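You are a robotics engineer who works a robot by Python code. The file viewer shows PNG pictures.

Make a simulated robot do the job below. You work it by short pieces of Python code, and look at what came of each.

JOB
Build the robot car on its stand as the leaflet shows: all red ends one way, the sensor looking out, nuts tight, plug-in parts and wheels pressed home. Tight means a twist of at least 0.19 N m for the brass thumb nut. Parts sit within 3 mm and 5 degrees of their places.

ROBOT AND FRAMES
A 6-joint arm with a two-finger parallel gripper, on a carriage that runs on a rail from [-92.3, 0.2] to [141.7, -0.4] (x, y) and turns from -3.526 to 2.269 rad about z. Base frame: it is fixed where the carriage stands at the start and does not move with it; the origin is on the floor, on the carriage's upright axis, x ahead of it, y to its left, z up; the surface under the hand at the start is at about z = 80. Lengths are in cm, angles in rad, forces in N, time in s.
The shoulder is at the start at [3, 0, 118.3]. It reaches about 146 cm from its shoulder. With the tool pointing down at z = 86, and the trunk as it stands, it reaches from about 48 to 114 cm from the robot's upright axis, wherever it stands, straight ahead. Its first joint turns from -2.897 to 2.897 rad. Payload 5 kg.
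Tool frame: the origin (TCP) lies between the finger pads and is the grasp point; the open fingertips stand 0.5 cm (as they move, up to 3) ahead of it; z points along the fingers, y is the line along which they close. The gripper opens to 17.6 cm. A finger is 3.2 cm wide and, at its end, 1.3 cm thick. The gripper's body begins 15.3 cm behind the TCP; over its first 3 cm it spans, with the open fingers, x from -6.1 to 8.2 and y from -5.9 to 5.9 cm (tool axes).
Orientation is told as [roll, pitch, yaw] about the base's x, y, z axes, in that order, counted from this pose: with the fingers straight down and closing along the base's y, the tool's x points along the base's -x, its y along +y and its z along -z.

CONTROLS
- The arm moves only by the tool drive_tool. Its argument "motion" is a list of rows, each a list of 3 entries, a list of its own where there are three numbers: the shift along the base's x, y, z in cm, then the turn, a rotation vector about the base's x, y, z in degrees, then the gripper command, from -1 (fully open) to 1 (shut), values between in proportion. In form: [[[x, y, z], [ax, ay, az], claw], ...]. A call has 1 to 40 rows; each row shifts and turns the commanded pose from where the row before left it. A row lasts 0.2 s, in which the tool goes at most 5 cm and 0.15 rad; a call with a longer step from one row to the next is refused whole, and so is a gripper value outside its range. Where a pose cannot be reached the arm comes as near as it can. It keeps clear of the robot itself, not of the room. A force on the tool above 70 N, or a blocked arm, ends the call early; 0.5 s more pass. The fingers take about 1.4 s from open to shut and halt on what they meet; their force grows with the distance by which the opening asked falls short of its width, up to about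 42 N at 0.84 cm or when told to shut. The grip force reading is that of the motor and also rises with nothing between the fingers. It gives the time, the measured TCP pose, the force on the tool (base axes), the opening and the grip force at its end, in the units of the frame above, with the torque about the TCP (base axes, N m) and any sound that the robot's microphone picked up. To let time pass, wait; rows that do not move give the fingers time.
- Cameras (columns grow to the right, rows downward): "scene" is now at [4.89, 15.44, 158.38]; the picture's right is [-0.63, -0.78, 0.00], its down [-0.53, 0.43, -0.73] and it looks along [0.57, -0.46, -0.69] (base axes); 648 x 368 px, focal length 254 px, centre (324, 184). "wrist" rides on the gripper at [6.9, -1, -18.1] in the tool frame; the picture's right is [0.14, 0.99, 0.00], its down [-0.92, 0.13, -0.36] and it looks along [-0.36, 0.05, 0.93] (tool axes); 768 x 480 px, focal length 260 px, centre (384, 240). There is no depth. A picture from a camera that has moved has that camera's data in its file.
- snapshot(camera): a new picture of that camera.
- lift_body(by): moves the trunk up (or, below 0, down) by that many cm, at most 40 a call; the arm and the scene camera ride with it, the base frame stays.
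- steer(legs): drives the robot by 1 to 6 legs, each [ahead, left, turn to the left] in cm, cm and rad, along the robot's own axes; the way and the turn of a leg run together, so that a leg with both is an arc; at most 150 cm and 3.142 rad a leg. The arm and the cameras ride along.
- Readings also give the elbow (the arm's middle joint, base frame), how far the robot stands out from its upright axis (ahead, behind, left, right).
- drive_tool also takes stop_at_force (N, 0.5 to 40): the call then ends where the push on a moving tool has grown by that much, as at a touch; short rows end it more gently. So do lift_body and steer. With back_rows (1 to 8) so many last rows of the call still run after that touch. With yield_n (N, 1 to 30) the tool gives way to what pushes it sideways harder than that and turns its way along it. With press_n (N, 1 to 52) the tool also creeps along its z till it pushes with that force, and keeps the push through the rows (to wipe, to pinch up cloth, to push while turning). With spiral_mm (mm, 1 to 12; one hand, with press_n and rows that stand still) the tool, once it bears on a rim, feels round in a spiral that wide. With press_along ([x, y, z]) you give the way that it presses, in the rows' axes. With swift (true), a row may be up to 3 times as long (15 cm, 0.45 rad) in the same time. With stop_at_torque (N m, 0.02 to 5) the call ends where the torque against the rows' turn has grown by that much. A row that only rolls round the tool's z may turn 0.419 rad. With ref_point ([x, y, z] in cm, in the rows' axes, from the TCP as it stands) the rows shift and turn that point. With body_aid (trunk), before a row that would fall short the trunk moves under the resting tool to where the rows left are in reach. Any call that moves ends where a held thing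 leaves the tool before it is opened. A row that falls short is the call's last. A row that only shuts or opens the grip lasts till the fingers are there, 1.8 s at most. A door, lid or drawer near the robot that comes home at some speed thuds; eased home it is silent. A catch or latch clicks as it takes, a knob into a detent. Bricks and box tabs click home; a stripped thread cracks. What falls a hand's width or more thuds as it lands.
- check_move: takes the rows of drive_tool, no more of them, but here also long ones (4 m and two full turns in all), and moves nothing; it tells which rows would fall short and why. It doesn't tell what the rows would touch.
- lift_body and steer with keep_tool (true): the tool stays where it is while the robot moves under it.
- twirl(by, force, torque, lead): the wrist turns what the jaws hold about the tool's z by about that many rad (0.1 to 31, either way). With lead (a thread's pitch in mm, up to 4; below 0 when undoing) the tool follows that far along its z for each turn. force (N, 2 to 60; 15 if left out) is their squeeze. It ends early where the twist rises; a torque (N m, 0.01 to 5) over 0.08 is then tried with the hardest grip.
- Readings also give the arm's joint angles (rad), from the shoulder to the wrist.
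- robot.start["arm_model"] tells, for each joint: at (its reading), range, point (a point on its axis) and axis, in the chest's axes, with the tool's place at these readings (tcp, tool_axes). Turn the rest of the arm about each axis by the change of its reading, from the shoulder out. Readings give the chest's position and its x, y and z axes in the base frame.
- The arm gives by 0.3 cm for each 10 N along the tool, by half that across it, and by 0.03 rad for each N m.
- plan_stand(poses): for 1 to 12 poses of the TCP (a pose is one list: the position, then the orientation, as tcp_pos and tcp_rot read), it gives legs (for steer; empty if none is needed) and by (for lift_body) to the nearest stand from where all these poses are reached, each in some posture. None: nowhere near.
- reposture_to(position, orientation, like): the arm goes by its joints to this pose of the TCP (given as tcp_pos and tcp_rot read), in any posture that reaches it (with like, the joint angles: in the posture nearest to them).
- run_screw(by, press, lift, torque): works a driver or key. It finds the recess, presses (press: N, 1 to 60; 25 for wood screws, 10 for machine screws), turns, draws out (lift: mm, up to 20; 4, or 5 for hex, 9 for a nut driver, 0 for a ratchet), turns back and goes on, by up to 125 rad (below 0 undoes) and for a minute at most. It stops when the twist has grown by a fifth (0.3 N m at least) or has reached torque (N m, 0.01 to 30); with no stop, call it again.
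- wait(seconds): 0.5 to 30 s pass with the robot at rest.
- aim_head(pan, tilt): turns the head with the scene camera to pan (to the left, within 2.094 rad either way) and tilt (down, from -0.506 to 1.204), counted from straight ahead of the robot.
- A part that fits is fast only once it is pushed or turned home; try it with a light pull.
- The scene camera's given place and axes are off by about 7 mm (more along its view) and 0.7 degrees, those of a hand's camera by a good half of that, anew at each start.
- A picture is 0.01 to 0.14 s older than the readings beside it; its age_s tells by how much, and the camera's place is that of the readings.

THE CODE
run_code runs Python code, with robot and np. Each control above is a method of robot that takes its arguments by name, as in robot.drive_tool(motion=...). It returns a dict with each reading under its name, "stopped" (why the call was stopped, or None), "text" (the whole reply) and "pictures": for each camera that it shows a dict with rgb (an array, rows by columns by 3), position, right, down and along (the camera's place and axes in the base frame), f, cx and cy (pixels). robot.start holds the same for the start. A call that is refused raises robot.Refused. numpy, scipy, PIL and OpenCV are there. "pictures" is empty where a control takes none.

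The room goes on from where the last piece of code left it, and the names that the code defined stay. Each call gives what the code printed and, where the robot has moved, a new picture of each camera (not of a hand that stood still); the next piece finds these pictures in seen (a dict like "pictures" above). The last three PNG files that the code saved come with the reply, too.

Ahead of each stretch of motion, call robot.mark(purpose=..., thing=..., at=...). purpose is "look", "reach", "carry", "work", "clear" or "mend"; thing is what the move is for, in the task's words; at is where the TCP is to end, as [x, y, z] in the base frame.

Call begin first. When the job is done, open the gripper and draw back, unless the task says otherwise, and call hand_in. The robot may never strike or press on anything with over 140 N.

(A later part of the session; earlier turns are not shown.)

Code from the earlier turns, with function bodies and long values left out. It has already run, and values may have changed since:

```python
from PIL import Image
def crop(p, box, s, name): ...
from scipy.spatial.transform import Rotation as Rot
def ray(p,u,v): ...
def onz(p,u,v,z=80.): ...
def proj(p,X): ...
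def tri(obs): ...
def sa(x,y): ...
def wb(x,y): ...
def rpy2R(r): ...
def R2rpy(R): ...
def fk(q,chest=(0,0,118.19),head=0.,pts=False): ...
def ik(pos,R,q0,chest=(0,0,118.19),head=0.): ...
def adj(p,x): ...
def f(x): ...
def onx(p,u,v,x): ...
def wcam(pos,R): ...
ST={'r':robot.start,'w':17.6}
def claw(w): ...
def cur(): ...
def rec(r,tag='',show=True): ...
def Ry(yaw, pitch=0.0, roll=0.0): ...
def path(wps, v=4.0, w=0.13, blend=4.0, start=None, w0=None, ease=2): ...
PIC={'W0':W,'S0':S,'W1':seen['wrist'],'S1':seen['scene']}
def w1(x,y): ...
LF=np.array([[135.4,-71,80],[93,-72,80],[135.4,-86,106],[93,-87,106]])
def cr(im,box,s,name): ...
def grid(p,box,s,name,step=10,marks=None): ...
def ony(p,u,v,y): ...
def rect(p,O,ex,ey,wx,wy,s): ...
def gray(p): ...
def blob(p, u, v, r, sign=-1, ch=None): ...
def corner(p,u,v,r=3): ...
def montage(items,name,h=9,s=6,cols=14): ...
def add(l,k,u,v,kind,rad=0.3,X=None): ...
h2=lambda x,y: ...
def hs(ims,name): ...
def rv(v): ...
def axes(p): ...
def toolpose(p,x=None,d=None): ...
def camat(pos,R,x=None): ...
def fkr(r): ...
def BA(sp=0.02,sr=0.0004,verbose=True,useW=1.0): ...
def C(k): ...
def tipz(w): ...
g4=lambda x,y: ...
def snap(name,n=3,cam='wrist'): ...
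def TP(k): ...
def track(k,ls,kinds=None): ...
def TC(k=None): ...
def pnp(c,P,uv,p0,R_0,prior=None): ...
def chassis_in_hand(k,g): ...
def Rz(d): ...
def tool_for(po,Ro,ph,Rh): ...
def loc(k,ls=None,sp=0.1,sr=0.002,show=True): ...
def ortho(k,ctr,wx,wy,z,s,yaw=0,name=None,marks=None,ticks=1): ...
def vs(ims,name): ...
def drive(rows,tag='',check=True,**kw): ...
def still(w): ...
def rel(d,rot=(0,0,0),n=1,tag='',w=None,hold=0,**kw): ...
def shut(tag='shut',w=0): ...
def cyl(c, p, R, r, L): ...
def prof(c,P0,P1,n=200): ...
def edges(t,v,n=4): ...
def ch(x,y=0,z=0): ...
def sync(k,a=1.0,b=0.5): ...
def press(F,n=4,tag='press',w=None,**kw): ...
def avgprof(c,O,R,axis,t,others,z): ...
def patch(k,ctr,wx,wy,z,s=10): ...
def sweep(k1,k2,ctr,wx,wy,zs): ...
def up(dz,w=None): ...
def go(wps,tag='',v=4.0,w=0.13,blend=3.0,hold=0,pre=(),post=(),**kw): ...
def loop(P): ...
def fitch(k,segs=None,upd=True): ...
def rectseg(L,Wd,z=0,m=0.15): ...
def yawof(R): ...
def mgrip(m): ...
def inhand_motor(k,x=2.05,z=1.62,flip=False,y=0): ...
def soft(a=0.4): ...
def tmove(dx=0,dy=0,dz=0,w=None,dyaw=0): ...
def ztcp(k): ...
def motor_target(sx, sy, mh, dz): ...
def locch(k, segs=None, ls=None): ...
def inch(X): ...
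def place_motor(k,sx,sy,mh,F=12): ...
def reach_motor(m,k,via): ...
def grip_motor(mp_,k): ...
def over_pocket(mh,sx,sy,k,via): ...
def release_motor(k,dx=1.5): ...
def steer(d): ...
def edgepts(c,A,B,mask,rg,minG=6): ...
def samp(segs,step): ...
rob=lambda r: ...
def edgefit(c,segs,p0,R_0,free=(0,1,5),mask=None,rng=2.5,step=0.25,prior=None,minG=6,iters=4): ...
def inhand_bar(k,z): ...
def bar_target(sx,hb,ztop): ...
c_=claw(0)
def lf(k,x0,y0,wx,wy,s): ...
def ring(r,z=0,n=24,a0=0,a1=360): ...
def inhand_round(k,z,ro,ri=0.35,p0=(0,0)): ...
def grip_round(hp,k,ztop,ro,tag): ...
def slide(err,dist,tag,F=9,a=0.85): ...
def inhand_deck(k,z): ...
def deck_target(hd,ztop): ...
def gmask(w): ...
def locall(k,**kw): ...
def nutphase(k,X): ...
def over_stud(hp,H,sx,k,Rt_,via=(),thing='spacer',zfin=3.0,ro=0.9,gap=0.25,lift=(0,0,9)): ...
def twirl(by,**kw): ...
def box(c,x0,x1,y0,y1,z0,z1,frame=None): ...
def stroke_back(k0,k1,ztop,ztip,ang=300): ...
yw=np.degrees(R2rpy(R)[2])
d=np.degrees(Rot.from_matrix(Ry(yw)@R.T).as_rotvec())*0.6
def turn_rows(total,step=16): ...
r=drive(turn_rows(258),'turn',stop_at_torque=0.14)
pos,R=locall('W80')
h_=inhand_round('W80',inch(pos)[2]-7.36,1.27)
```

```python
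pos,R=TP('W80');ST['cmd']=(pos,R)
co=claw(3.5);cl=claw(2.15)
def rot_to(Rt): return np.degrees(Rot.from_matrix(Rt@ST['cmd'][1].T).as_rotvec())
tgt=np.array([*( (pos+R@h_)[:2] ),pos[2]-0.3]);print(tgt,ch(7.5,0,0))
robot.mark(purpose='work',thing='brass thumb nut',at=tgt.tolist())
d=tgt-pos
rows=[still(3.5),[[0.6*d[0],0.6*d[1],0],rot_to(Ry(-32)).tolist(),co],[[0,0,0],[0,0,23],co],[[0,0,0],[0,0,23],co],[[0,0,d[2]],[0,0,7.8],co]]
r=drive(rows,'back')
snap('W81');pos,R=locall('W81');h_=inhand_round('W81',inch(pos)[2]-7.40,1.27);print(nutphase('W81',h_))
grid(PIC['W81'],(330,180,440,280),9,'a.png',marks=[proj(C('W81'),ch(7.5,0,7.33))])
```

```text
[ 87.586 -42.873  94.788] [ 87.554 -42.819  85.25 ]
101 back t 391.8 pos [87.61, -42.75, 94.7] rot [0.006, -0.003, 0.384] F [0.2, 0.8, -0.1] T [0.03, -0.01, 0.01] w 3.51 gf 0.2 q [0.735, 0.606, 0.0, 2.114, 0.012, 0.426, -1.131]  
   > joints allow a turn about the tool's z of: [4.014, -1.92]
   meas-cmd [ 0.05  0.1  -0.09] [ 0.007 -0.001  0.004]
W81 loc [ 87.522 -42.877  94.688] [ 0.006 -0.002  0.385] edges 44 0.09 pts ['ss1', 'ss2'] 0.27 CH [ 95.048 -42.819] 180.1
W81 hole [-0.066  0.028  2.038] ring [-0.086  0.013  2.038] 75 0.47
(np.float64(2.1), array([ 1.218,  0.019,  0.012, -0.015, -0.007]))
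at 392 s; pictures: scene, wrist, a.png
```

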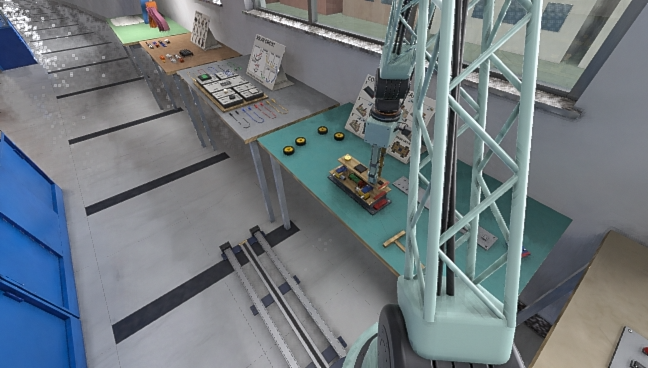

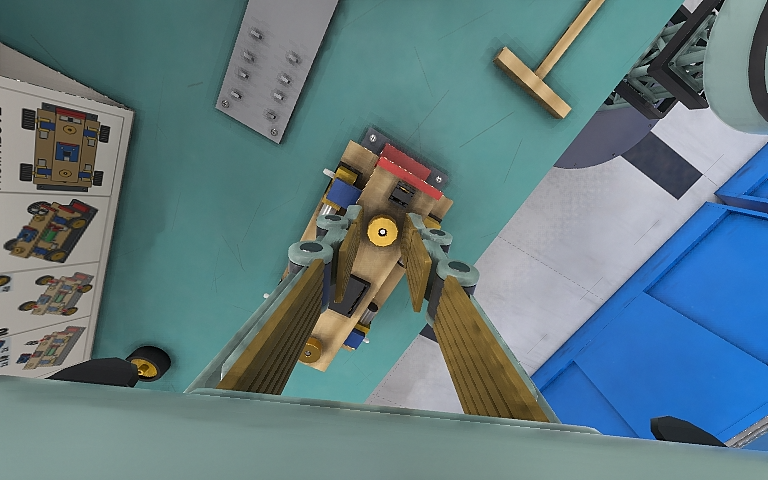

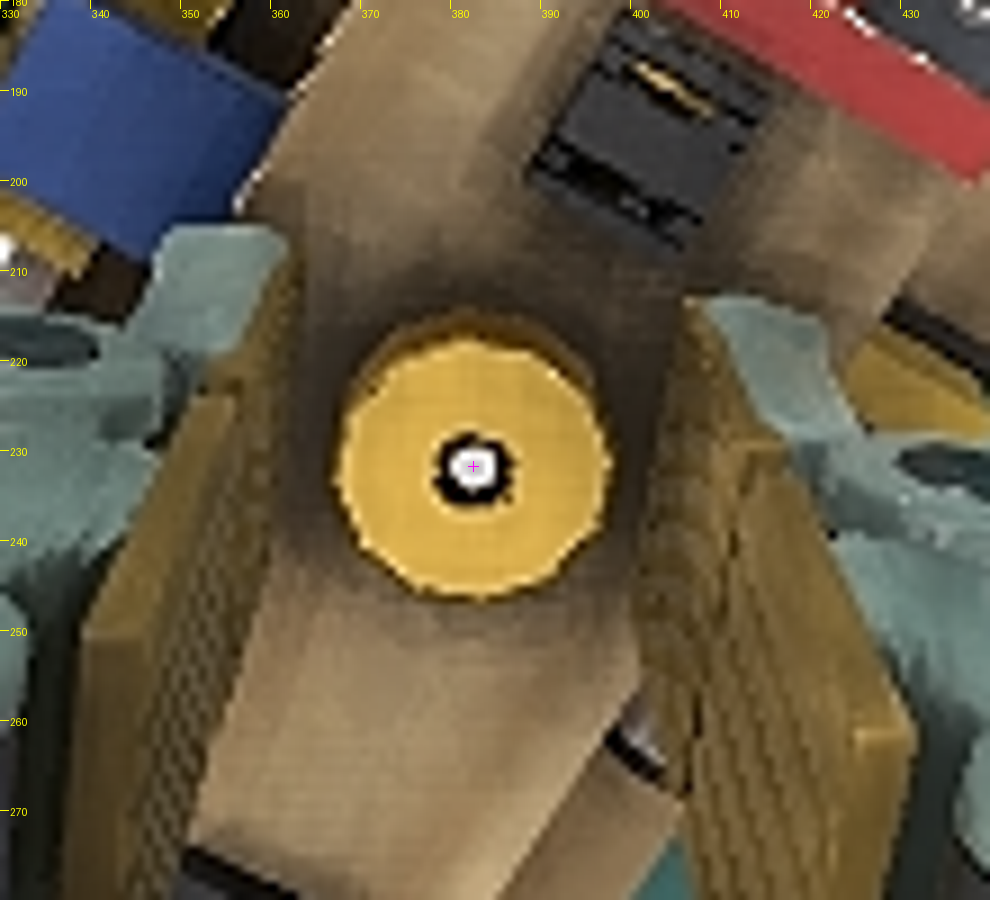

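```python
import io,contextlib
def quiet(f,*a,**k):
    with contextlib.redirect_stdout(io.StringIO()): return f(*a,**k)
def line(r): print(r['time'],r['tcp_pos'],round(np.degrees(r['tcp_rot'][2]),1),'F',r['contact_force'],'T',r['wrist_torque'],'w',r['width'],r['finger_force'],r['stopped'] or '')
def fwd(a,g=cl):
    v=np.array([7,13,15,15,10.]);v*=a/v.sum()
    r=quiet(drive,[[[0,0,0],[0,0,-x],g] for x in v],'turn',stop_at_torque=0.12);line(r);return r
def back(a=60,g=cl):
    r=quiet(drive,[still(3.4)]+[[[0,0,0],[0,0,a/3],claw(3.4)]]*3+[still(3.4),[[0,0,0],[0,0,0],g]],'back');return r
r=quiet(drive,[[[0,0,0],[0,0,0],cl]],'grip');line(r)
r=fwd(53);n=0
while not r['stopped'] and n<3:
    r=back();line(r);r=fwd(60);n+=1
snap('W82');pos,R=locall('W82');h_=inhand_round('W82',inch(pos)[2]-7.33,1.27);print(nutphase('W82',h_))
grid(PIC['W82'],(330,180,440,280),9,'a.png',marks=[proj(C('W82'),ch(7.5,0,7.33))])
```

```text
392.4 [87.59, -42.72, 94.74] 22.1 F [-0.9, 0.3, -0.1] T [0.04, -0.02, 0.04] w 2.46 11.1 
393.9 [87.64, -42.72, 94.73] -31.1 F [0.0, 0.8, -0.6] T [0.0, 0.02, -0.02] w 2.45 10.0 
396.6 [87.53, -42.72, 94.78] 29.0 F [0.0, -0.2, 1.1] T [0.01, 0.0, -0.03] w 2.59 16.0 
398.1 [87.56, -42.75, 94.77] -31.3 F [1.7, 1.3, 1.1] T [0.01, 0.02, 0.07] w 2.59 15.8 
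400.6 [87.66, -42.92, 94.87] 28.8 F [-0.1, 0.5, 0.4] T [-0.01, -0.03, -0.02] w 2.6 17.2 
402.1 [87.69, -42.94, 94.85] -31.2 F [0.0, 0.1, 0.6] T [0.02, 0.03, -0.02] w 2.6 16.8 
404.1 [87.71, -42.94, 94.87] 29.1 F [-0.1, -0.2, -0.2] T [0.07, 0.01, 0.02] w 2.41 11.8 
405.5 [87.69, -42.96, 94.85] -31.2 F [0.5, 0.8, 0.5] T [0.0, 0.0, 0.07] w 2.41 10.6 
W82 loc [ 87.527 -42.842  94.782] [ 0.005 -0.007 -0.544] edges 38 0.12 pts ['ss1', 'ss2'] 0.19 CH [ 95.054 -42.824] 180.11
W82 hole [-0.043  0.005  2.202] ring [-0.016  0.018  2.202] 74 0.3
(np.float64(1.5), array([ 1.245,  0.011,  0.   , -0.007, -0.002]))
at 405 s; pictures: scene, wrist, a.png
```

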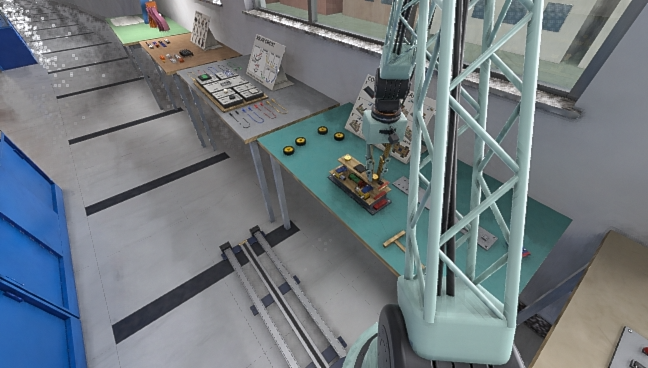

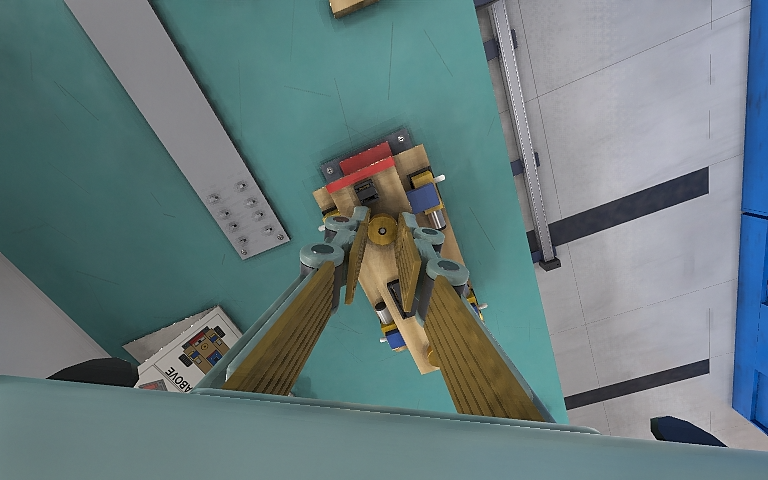

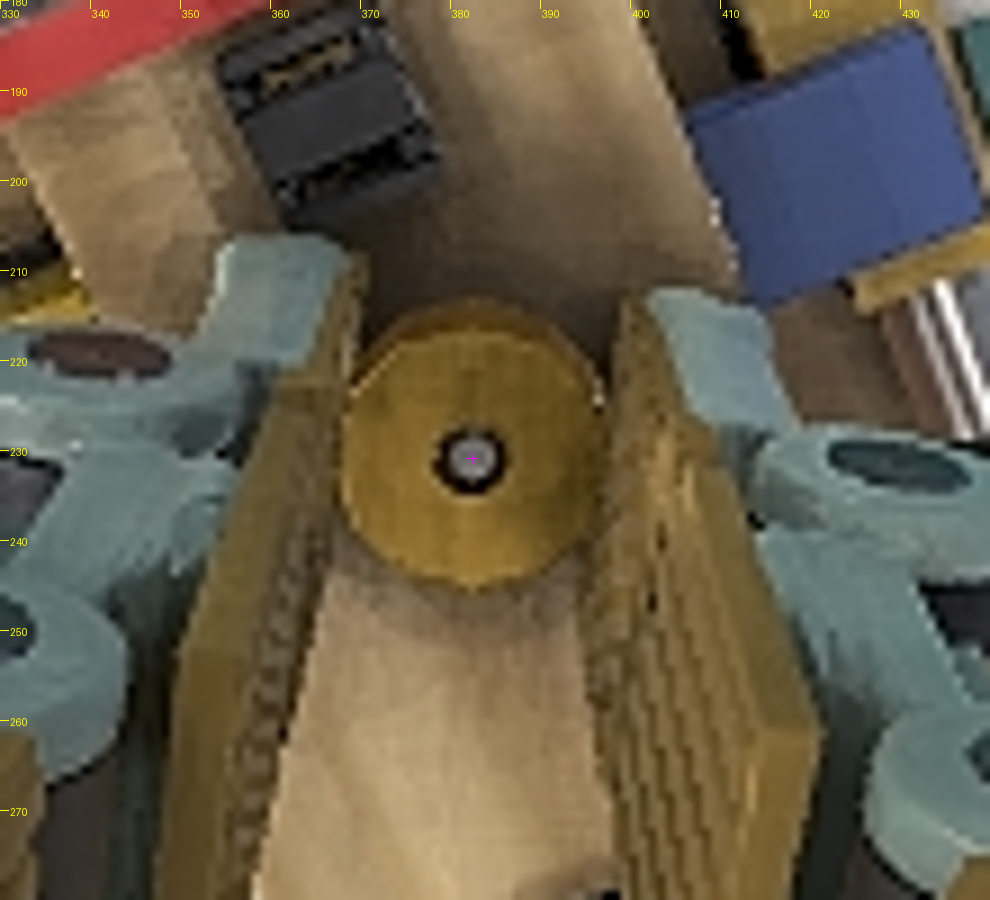

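```python
n=0
while not r['stopped'] and n<11:
    r=back();r=fwd(60);n+=1
    if abs(r['wrist_torque'][2])>0.11: break
print(n)
snap('W83');pos,R=locall('W83');h_=inhand_round('W83',inch(pos)[2]-7.2,1.27);print(nutphase('W83',h_))
grid(PIC['W83'],(330,180,440,280),9,'a.png',marks=[proj(C('W83'),ch(7.5,0,7.33))])
```

```text
409.4 [87.64, -42.92, 94.85] -31.1 F [2.0, 2.2, -0.1] T [-0.01, 0.02, 0.03] w 2.57 15.8 
413.4 [87.6, -42.86, 94.79] -31.3 F [-1.7, -0.6, 0.4] T [0.04, 0.01, 0.03] w 2.6 16.9 
417.0 [87.66, -42.8, 94.76] -31.4 F [-2.4, 2.7, 2.9] T [0.05, 0.06, 0.07] w 2.37 10.6 
421.6 [87.69, -42.84, 94.73] -31.0 F [-0.7, 1.3, 0.5] T [-0.09, 0.11, -0.01] w 2.55 15.6 
425.1 [87.58, -42.8, 94.84] -31.1 F [0.1, 0.4, 0.5] T [0.02, -0.02, 0.03] w 2.61 16.5 
428.5 [87.68, -42.77, 94.81] -31.5 F [0.1, 0.7, -0.5] T [-0.04, 0.01, 0.07] w 2.44 10.8 
432.6 [87.56, -42.72, 94.86] -31.2 F [1.1, 1.5, -0.2] T [-0.03, -0.01, 0.04] w 2.4 10.7 
436.6 [87.53, -42.73, 94.78] -18.5 F [0.5, -0.8, 0.6] T [-0.02, -0.01, -0.05] w 2.41 10.9 stopped in row 5: the torque grew by the amount asked; the commanded pose is now the measured one
8
W83 loc [ 87.523 -42.85   94.742] [ 0.003 -0.003 -0.324] edges 35 0.18 pts ['ss1', 'ss2'] 0.3 CH [ 95.059 -42.822] 180.09
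W83 hole [-0.057  0.007  2.292] ring [-0.045  0.006  2.292] 75 0.42
(np.float64(7.7), array([ 1.226, -0.008, -0.009,  0.001, -0.013]))
at 437 s; pictures: scene, wrist, a.png
```

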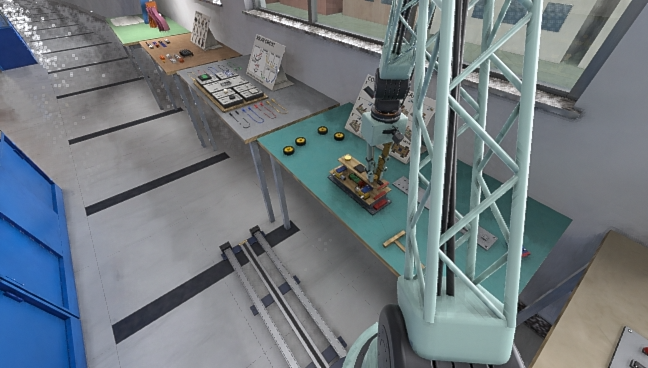

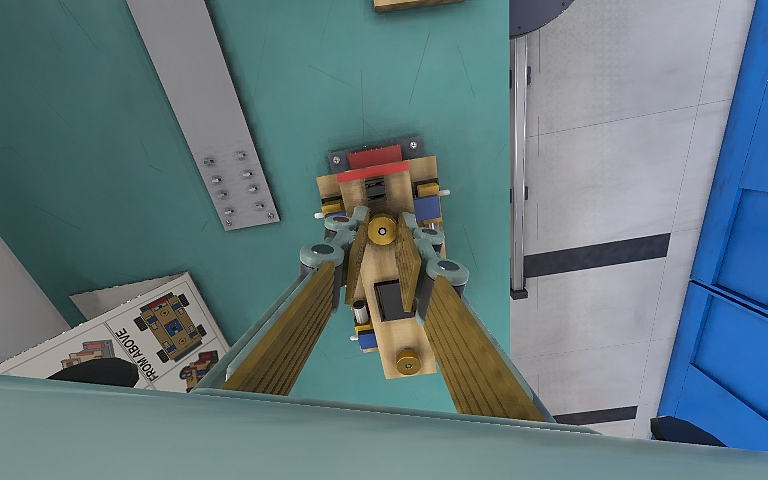

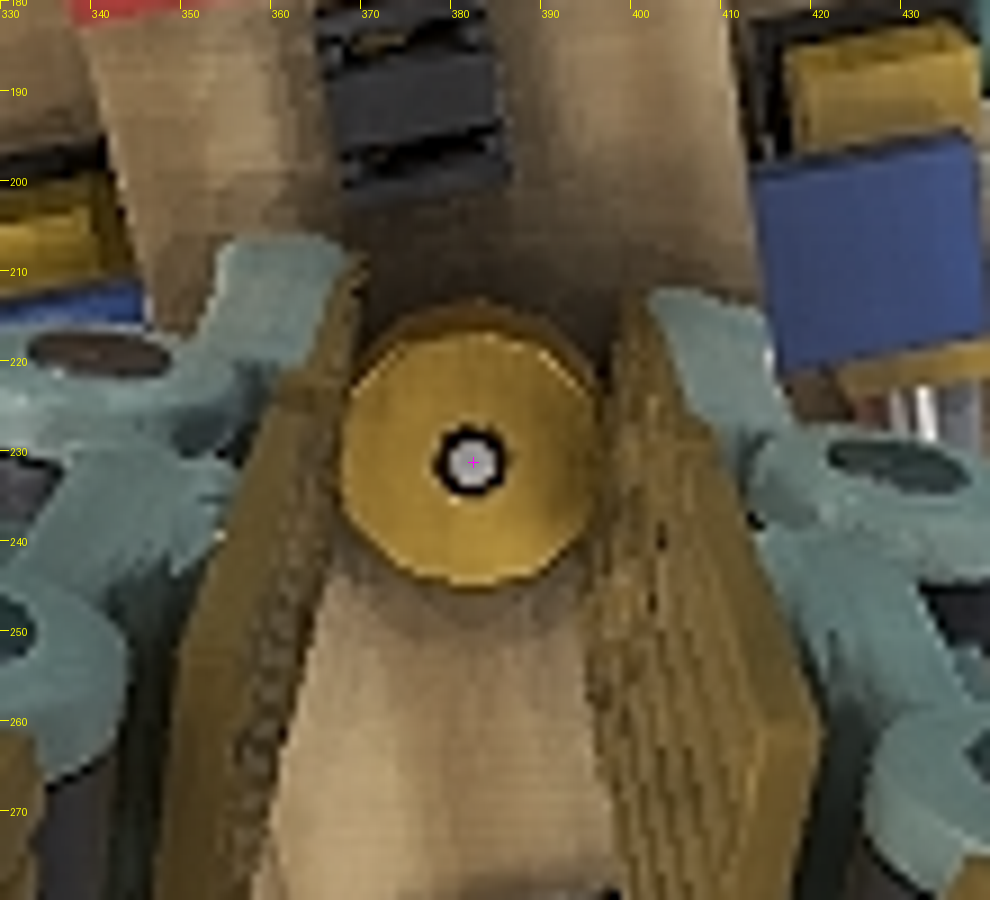

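```python
ST['cmd']=TP('W83')
r=drive([still(3.4),[[0,0,0],[0,0,22.3],claw(3.4)]],'back')
snap('W84');pos,R=locall('W84');h_=inhand_round('W84',inch(pos)[2]-7.2,1.27);print(nutphase('W84',h_))
grid(PIC['W84'],(330,180,440,280),9,'a.png',marks=[proj(C('W84'),ch(7.5,0,7.33))])
```

```text
126 back t 437.8 pos [87.54, -42.72, 94.79] rot [0.003, -0.004, 0.072] F [-0.4, 0.0, 0.0] T [-0.01, 0.0, 0.04] w 3.36 gf 0.2 q [0.735, 0.604, 0.0, 2.117, 0.012, 0.419, -0.817]  
   > joints allow a turn about the tool's z of: [3.84, -2.094]
   meas-cmd [0.02 0.13 0.05] [-0.    -0.001  0.007]
W84 loc [ 87.52  -42.808  94.78 ] [ 0.002 -0.003  0.072] edges 34 0.16 pts ['ss1', 'ss2'] 0.24 CH [ 95.058 -42.815] 180.04
W84 hole [-0.062 -0.004  2.33 ] ring [-0.056 -0.024  2.33 ] 79 0.3
(np.float64(1.1), array([ 1.233,  0.003,  0.008, -0.011, -0.003]))
at 438 s; pictures: scene, wrist, a.png
```

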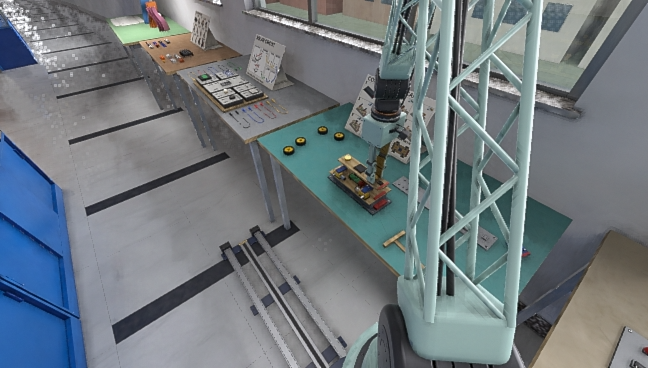

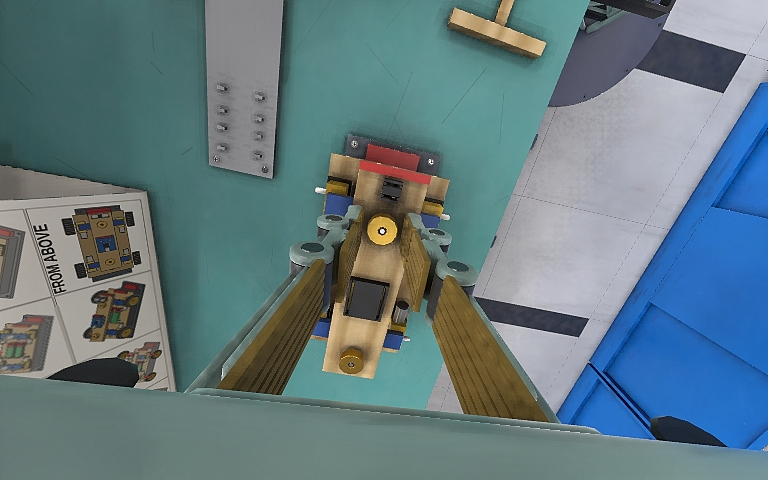

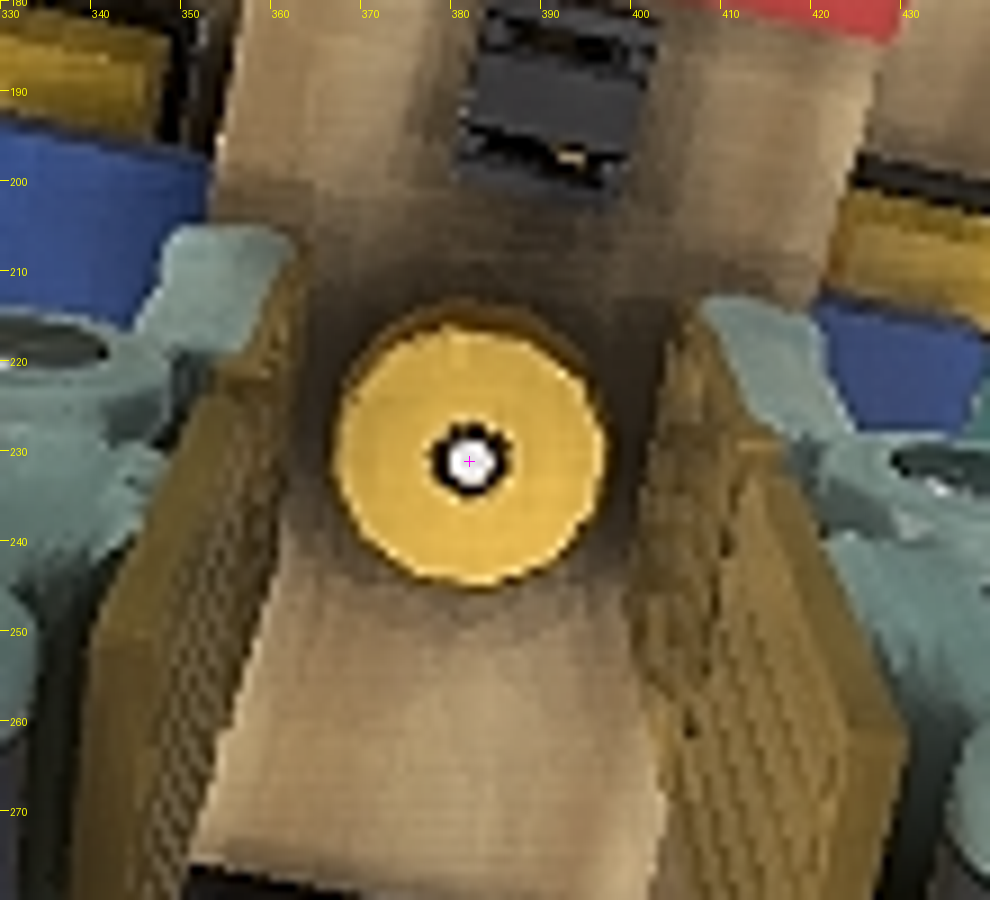

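```python
r=drive([still(0)],'grip')
r=drive([[[0,0,0],[0,0,-0.7],c_]]*40,'tighten',stop_at_torque=0.26)
print(r['text'])
snap('W85');pos,R=locall('W85');h_=inhand_round('W85',inch(pos)[2]-7.2,1.27);print(nutphase('W85',h_))
```

```text
127 grip t 438.3 pos [87.54, -42.73, 94.78] rot [0.005, -0.003, 0.064] F [-0.5, 0.0, 0.5] T [-0.03, -0.02, 0.03] w 2.6 gf 41.8 q [0.735, 0.604, 0.0, 2.117, 0.012, 0.419, -0.808]  
   > mean force: [-0.17, -0.08, -0.25]
   > joints allow a turn about the tool's z of: [3.84, -2.094]
   meas-cmd [0.02 0.12 0.04] [ 0.002 -0.    -0.001]
128 tighten t 446.6 pos [87.51, -42.71, 94.78] rot [0.005, -0.003, -0.415] F [0.1, 0.5, -0.2] T [0.01, -0.01, 0.2] w 2.6 gf 41.3 q [0.735, 0.604, 0.0, 2.121, 0.012, 0.414, -0.328]  
   > joints allow a turn about the tool's z of: [3.316, -2.618]
   meas-cmd [-0.01  0.14  0.04] [ 0.001 -0.001  0.008]
time: 446.6
tcp_pos: [87.51, -42.71, 94.78]
tcp_rot: [0.005, -0.003, -0.415]
contact_force: [0.1, 0.5, -0.2]
wrist_torque: [0.01, -0.01, 0.2]
width: 2.6
finger_force: 41.3
joint angles: [0.735, 0.604, 0.0, 2.121, 0.012, 0.414, -0.328]
elbow: [70.35, -27.3, 169.23]
joints allow a turn about the tool's z of: [3.316, -2.618]
trunk travel left (down, up): [-15.0, 20.0]
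robot x, y, heading: [36.9, 0.01, 0.0]
stands out: [127.8, 152.3, 35.1, 49.8]
chest position: [37.08, -0.07, 118.31]
chest axes: [[1.0, 0.001, 0.0], [-0.001, 1.0, 0.0], [0.0, 0.0, 1.0]]
head pan, tilt: [-0.679, 0.756]
W85 loc [ 87.508 -42.862  94.805] [ 0.004 -0.004 -0.415] edges 34 0.28 pts ['ss1', 'ss2'] 0.14 CH [ 95.049 -42.821] 180.04
W85 hole [-0.07   0.009  2.355] ring [-0.07  -0.002  2.355] 75 0.28
(np.float64(1.6), array([ 1.237, -0.001, -0.007, -0.012, -0.004]))
at 447 s; pictures: scene, wrist
```

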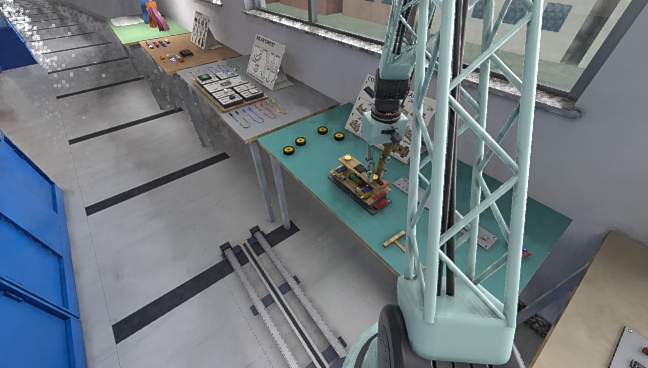

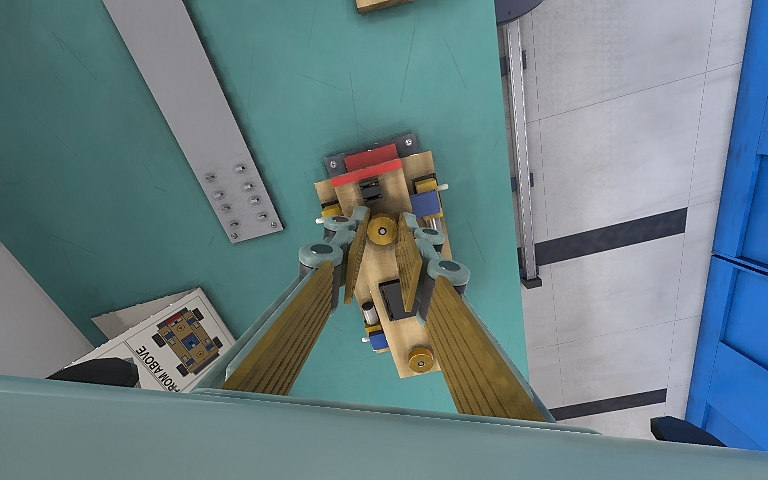

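```python
r=drive([still(3.4)]+[[[0,0,0],[0,0,15.8],claw(3.4)]]*2+[still(3.4),still(0)],'back')
r=drive([[[0,0,0],[0,0,-1.5],c_]]*25,'tighten',stop_at_torque=0.28)
snap('W86');pos,R=locall('W86');h_=inhand_round('W86',inch(pos)[2]-7.2,1.27);print(nutphase('W86',h_))
grid(PIC['W86'],(330,180,440,280),9,'a.png',marks=[proj(C('W86'),ch(7.5,0,7.33))])
```

```text
129 back t 448.6 pos [87.5, -42.73, 94.78] rot [0.005, -0.005, 0.126] F [1.6, -0.3, 0.6] T [-0.01, -0.01, 0.01] w 2.51 gf 42.0 q [0.737, 0.604, 0.0, 2.119, 0.017, 0.419, -0.878]  
   > mean force: [-0.03, 0.03, -0.16]
   > joints allow a turn about the tool's z of: [3.84, -2.094]
   meas-cmd [-0.02  0.12  0.04] [ 0.002 -0.002 -0.002]
130 tighten t 455.3 pos [87.52, -42.68, 94.76] rot [0.003, -0.005, -0.494] F [0.6, 0.1, 0.5] T [0.0, -0.01, -0.05] w 2.44 gf 41.7 q [0.735, 0.604, 0.0, 2.122, 0.012, 0.412, -0.251] STOP stopped in row 25: the torque grew by the amount asked; the commanded pose is now the measured one
   > joints allow a turn about the tool's z of: [3.142, -2.618]
   > stopped in row 25: the torque grew by the amount asked; the commanded pose is now the measured one
   meas-cmd [-0.    0.17  0.02] [-0.001 -0.002  0.032]
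W86 loc [ 87.513 -42.791  94.707] [ 0.002 -0.005 -0.493] edges 36 0.1 pts ['ss1', 'ss2'] 0.1 CH [ 95.049 -42.814] 180.0
W86 hole [-0.038  0.006  2.257] ring [-0.052  0.045  2.257] 69 0.43
(np.float64(21.4), array([ 1.238,  0.017, -0.014,  0.004,  0.017]))
at 455 s; pictures: scene, wrist, a.png
```

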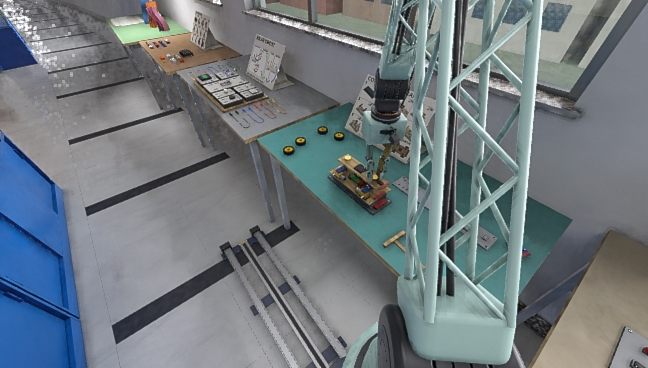

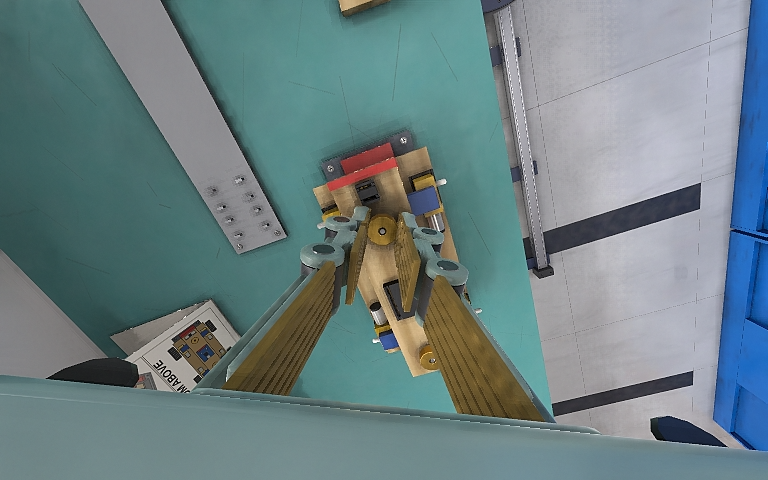

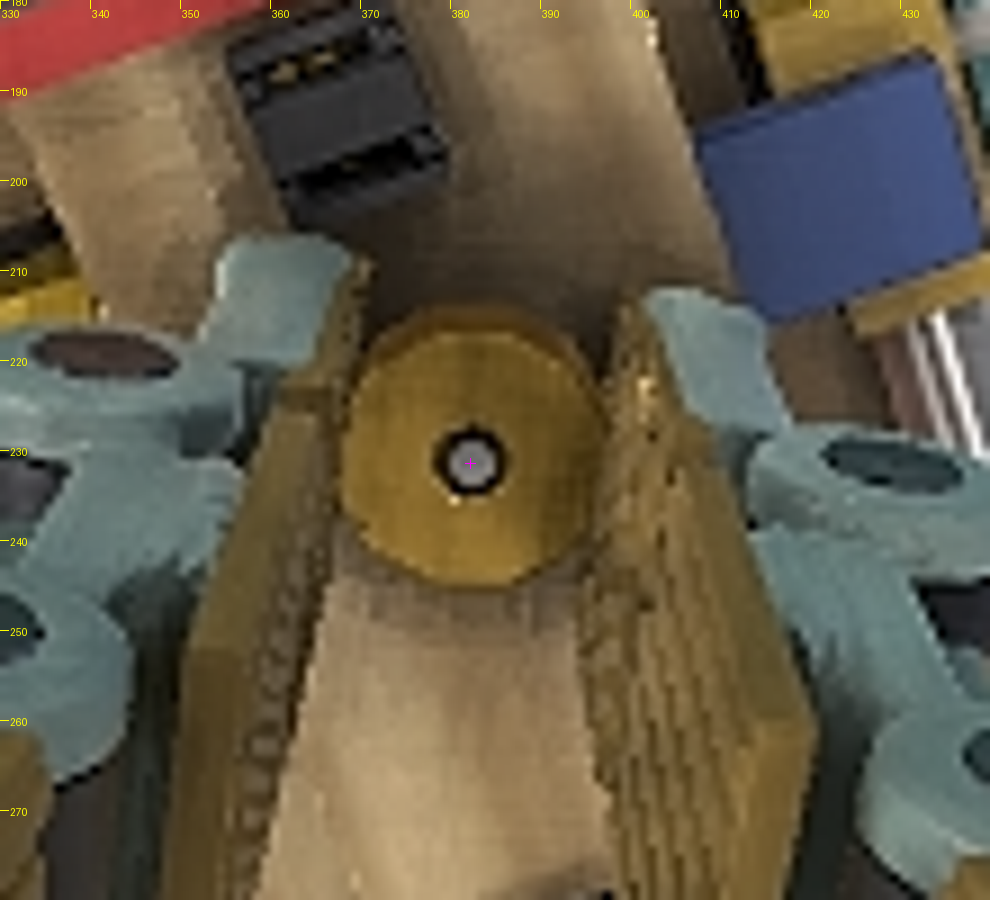

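```python
X=np.array([40.5,-63,81]);cand=[]
for k in PIC:
    if not k.startswith('W'): continue
    try: c=C(k)
    except Exception as e: continue
    d=(X-c['position'])@c['along']
    if d<3: continue
    u,v=proj(c,X)
    if 15<u<753 and 15<v<370: cand.append((round(np.linalg.norm(X-c['position']),1),k,int(u),int(v),np.round(c['position'],0)))
cand.sort(key=lambda t:t[0]);print(*cand,sep='\n')
ims=[grid(PIC[k],(u-45,v-45,u+45,v+45),5,None) for _,k,u,v,_ in cand[:8]]
hs(ims[:4],'a.png');hs(ims[4:],'b.png')
```

```text
(np.float64(60.7), 'W47', 89, 273, array([ 83., -37., 116.]))
(np.float64(62.1), 'W78', 739, 275, array([ 92., -49., 113.]))
(np.float64(63.0), 'W40', 48, 286, array([ 87., -36., 114.]))
(np.float64(63.0), 'W50b', 48, 283, array([ 87., -36., 114.]))
(np.float64(63.4), 'W39', 52, 285, array([ 87., -35., 115.]))
(np.float64(63.7), 'W50', 57, 283, array([ 87., -36., 115.]))
at 455 s; pictures: a.png, b.png
```

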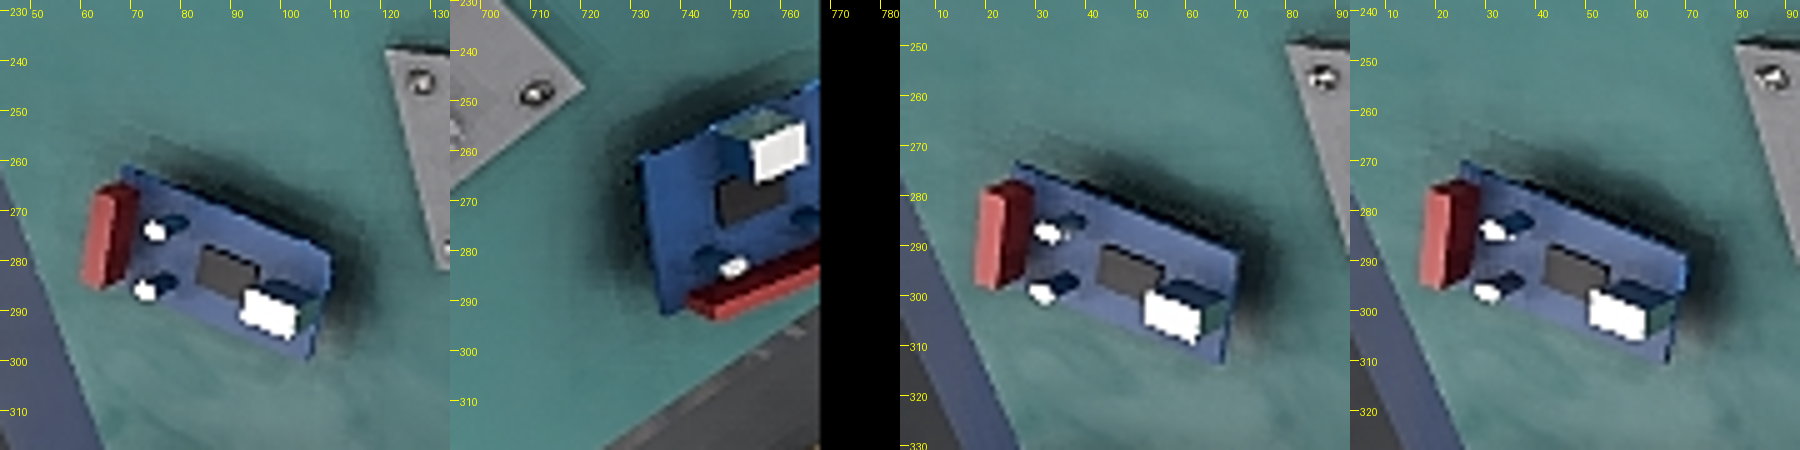

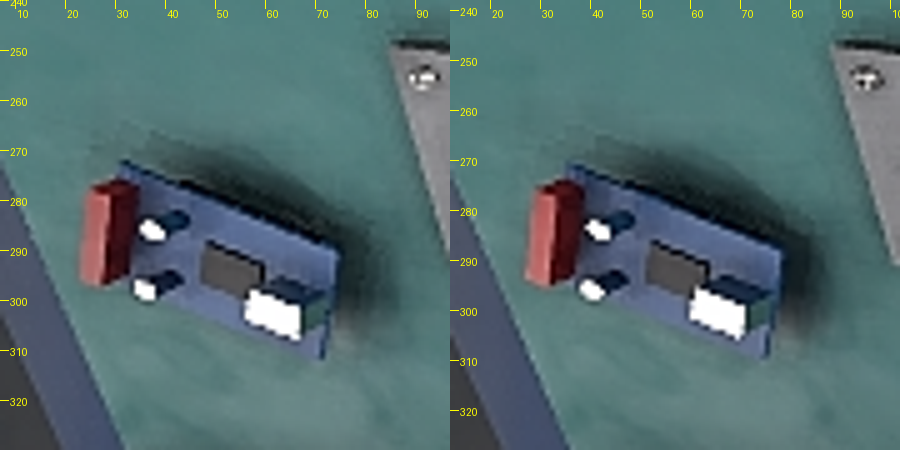

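```python
for z in (80.6,80.9,81.2):
    print(z,[np.round(onz(C('W47'),u,v,z)[:2],2) for u,v in [(68.5,260.7),(109.5,279.3),(105.5,299.7)]],[np.round(onz(C('W78'),u,v,z)[:2],2) for u,v in [(732.7,261),(736.5,292.5)]])
print(tri([(C('W47'),109.5,279.3),(C('W78'),768,246)]))
print(tri([(C('W47'),105.5,299.7),(C('W78'),732.7,261)]))
ims=[ortho(k,(40,-63),14,14,80.9,35) for k in ('W47','W78','W40')];hs(ims,'a.png')
print([k for k in PIC])
print(LF)
```

```text
80.6 [array([ 37.38, -61.36]), array([ 42.82, -63.86]), array([ 41.24, -67.9 ])] [array([ 42.99, -63.77]), array([ 37.44, -61.42])]
80.9 [array([ 37.77, -61.16]), array([ 43.15, -63.63]), array([ 41.59, -67.65])] [array([ 43.44, -63.64]), array([ 37.95, -61.31])]
81.2 [array([ 38.15, -60.96]), array([ 43.49, -63.41]), array([ 41.94, -67.39])] [array([ 43.89, -63.5 ]), array([ 38.45, -61.19])]
(array([ 36.162, -68.923,  76.003]), [[-6.4, 6.8], [-16.0, 0.4]])
(array([ 48.868, -62.244,  85.778]), [[9.8, -6.1], [15.5, 3.2]])
['W0', 'S0', 'W1', 'S1', 'W2', 'W3', 'W4', 'W5', 'W6', 'W7', 'W8', 'W9', 'W10', 'W11', 'W12', 'W13', 'W14', 'W15', 'W16', 'W17', 'W18', 'W19', 'W20', 'W21', 'W22', 'W23', 'W24', 'W25', 'W25b', 'W26', 'W27', 'W28', 'W28b', 'W29', 'W30', 'W31', 'W32', 'W32b', 'W32c', 'W32d', 'W33', 'W34', 'W35', 'W35b', 'W35c', 'W36', 'W37', 'W38', 'W39', 'W40', 'W41', 'W42', 'W43', 'W44', 'W45', 'W46', 'W47', 'W48', 'W49', 'W50', 'W50b', 'W51', 'W52', 'W53', 'W54', 'W54b', 'W55', 'W56', 'W57', 'W58', 'W59', 'W60', 'W61', 'W62', 'W63', 'W64', 'W65', 'W66', 'W66b', 'W67', 'W68', 'W69', 'W70', 'S71', 'W71', 'W72', 'W73', 'W74', 'W74b', 'W75', 'W76', 'W77', 'W78', 'W79', 'W80', 'W81', 'W82', 'W83', 'W84', 'W85', 'W86']
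[[135.4 -71.   80. ]
 [ 93.  -72.   80. ]
 [135.4 -86.  106. ]
 [ 93.  -87.  106. ]]
at 455 s; pictures: a.png
```

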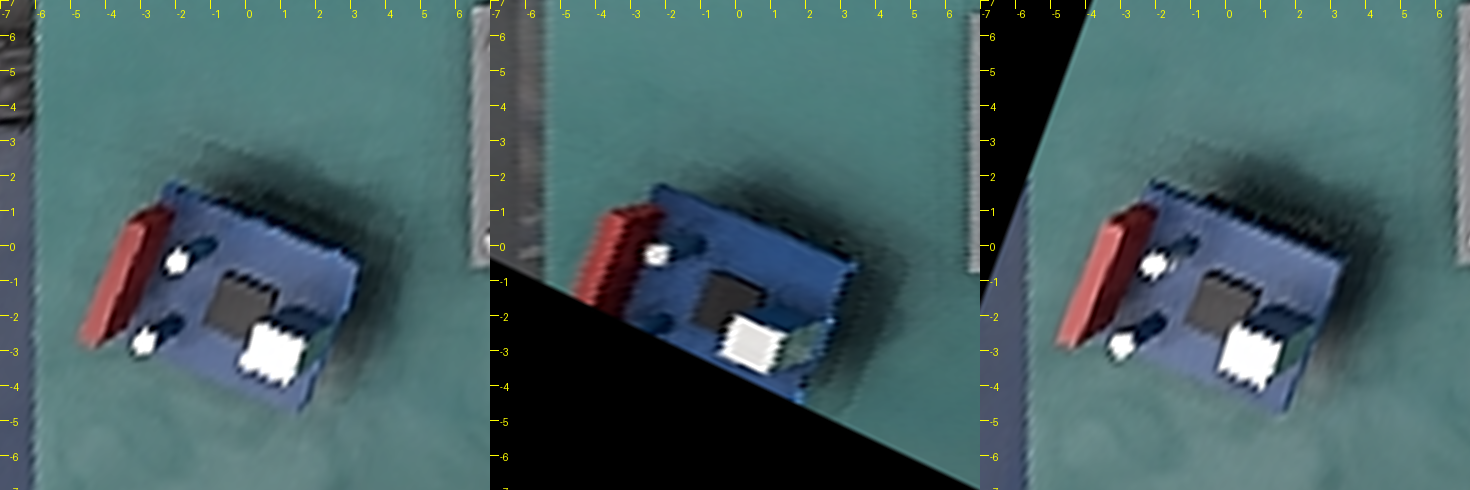

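```python
Xl=np.array([113,-75,85.]);cand=[]
for k in PIC:
    if not k.startswith('W'): continue
    c=C(k);d=(Xl-c['position'])@c['along']
    if d<3: continue
    u,v=proj(c,Xl)
    if 15<u<753 and 15<v<370: cand.append((round(np.linalg.norm(Xl-c['position']),1),k,int(u),int(v)))
cand.sort(key=lambda t:t[0]);print(cand[:12])
Image.fromarray(PIC['W2']['rgb']).resize((1536,960),Image.LANCZOS).save('a.png')
Image.fromarray(PIC['W3']['rgb']).resize((1536,960),Image.LANCZOS).save('b.png')
```

```text
[(np.float64(20.8), 'W20', 517, 272), (np.float64(20.9), 'W19', 518, 272), (np.float64(29.1), 'W52', 593, 365), (np.float64(29.3), 'W53', 588, 364), (np.float64(29.8), 'W27', 118, 320), (np.float64(29.9), 'W26', 119, 316), (np.float64(30.6), 'W2', 371, 95), (np.float64(36.4), 'W32d', 752, 122), (np.float64(36.5), 'W32b', 743, 120), (np.float64(36.6), 'W32c', 743, 120), (np.float64(37.3), 'W32', 737, 119), (np.float64(40.3), 'W29', 128, 90)]
at 455 s; pictures: a.png, b.png
```

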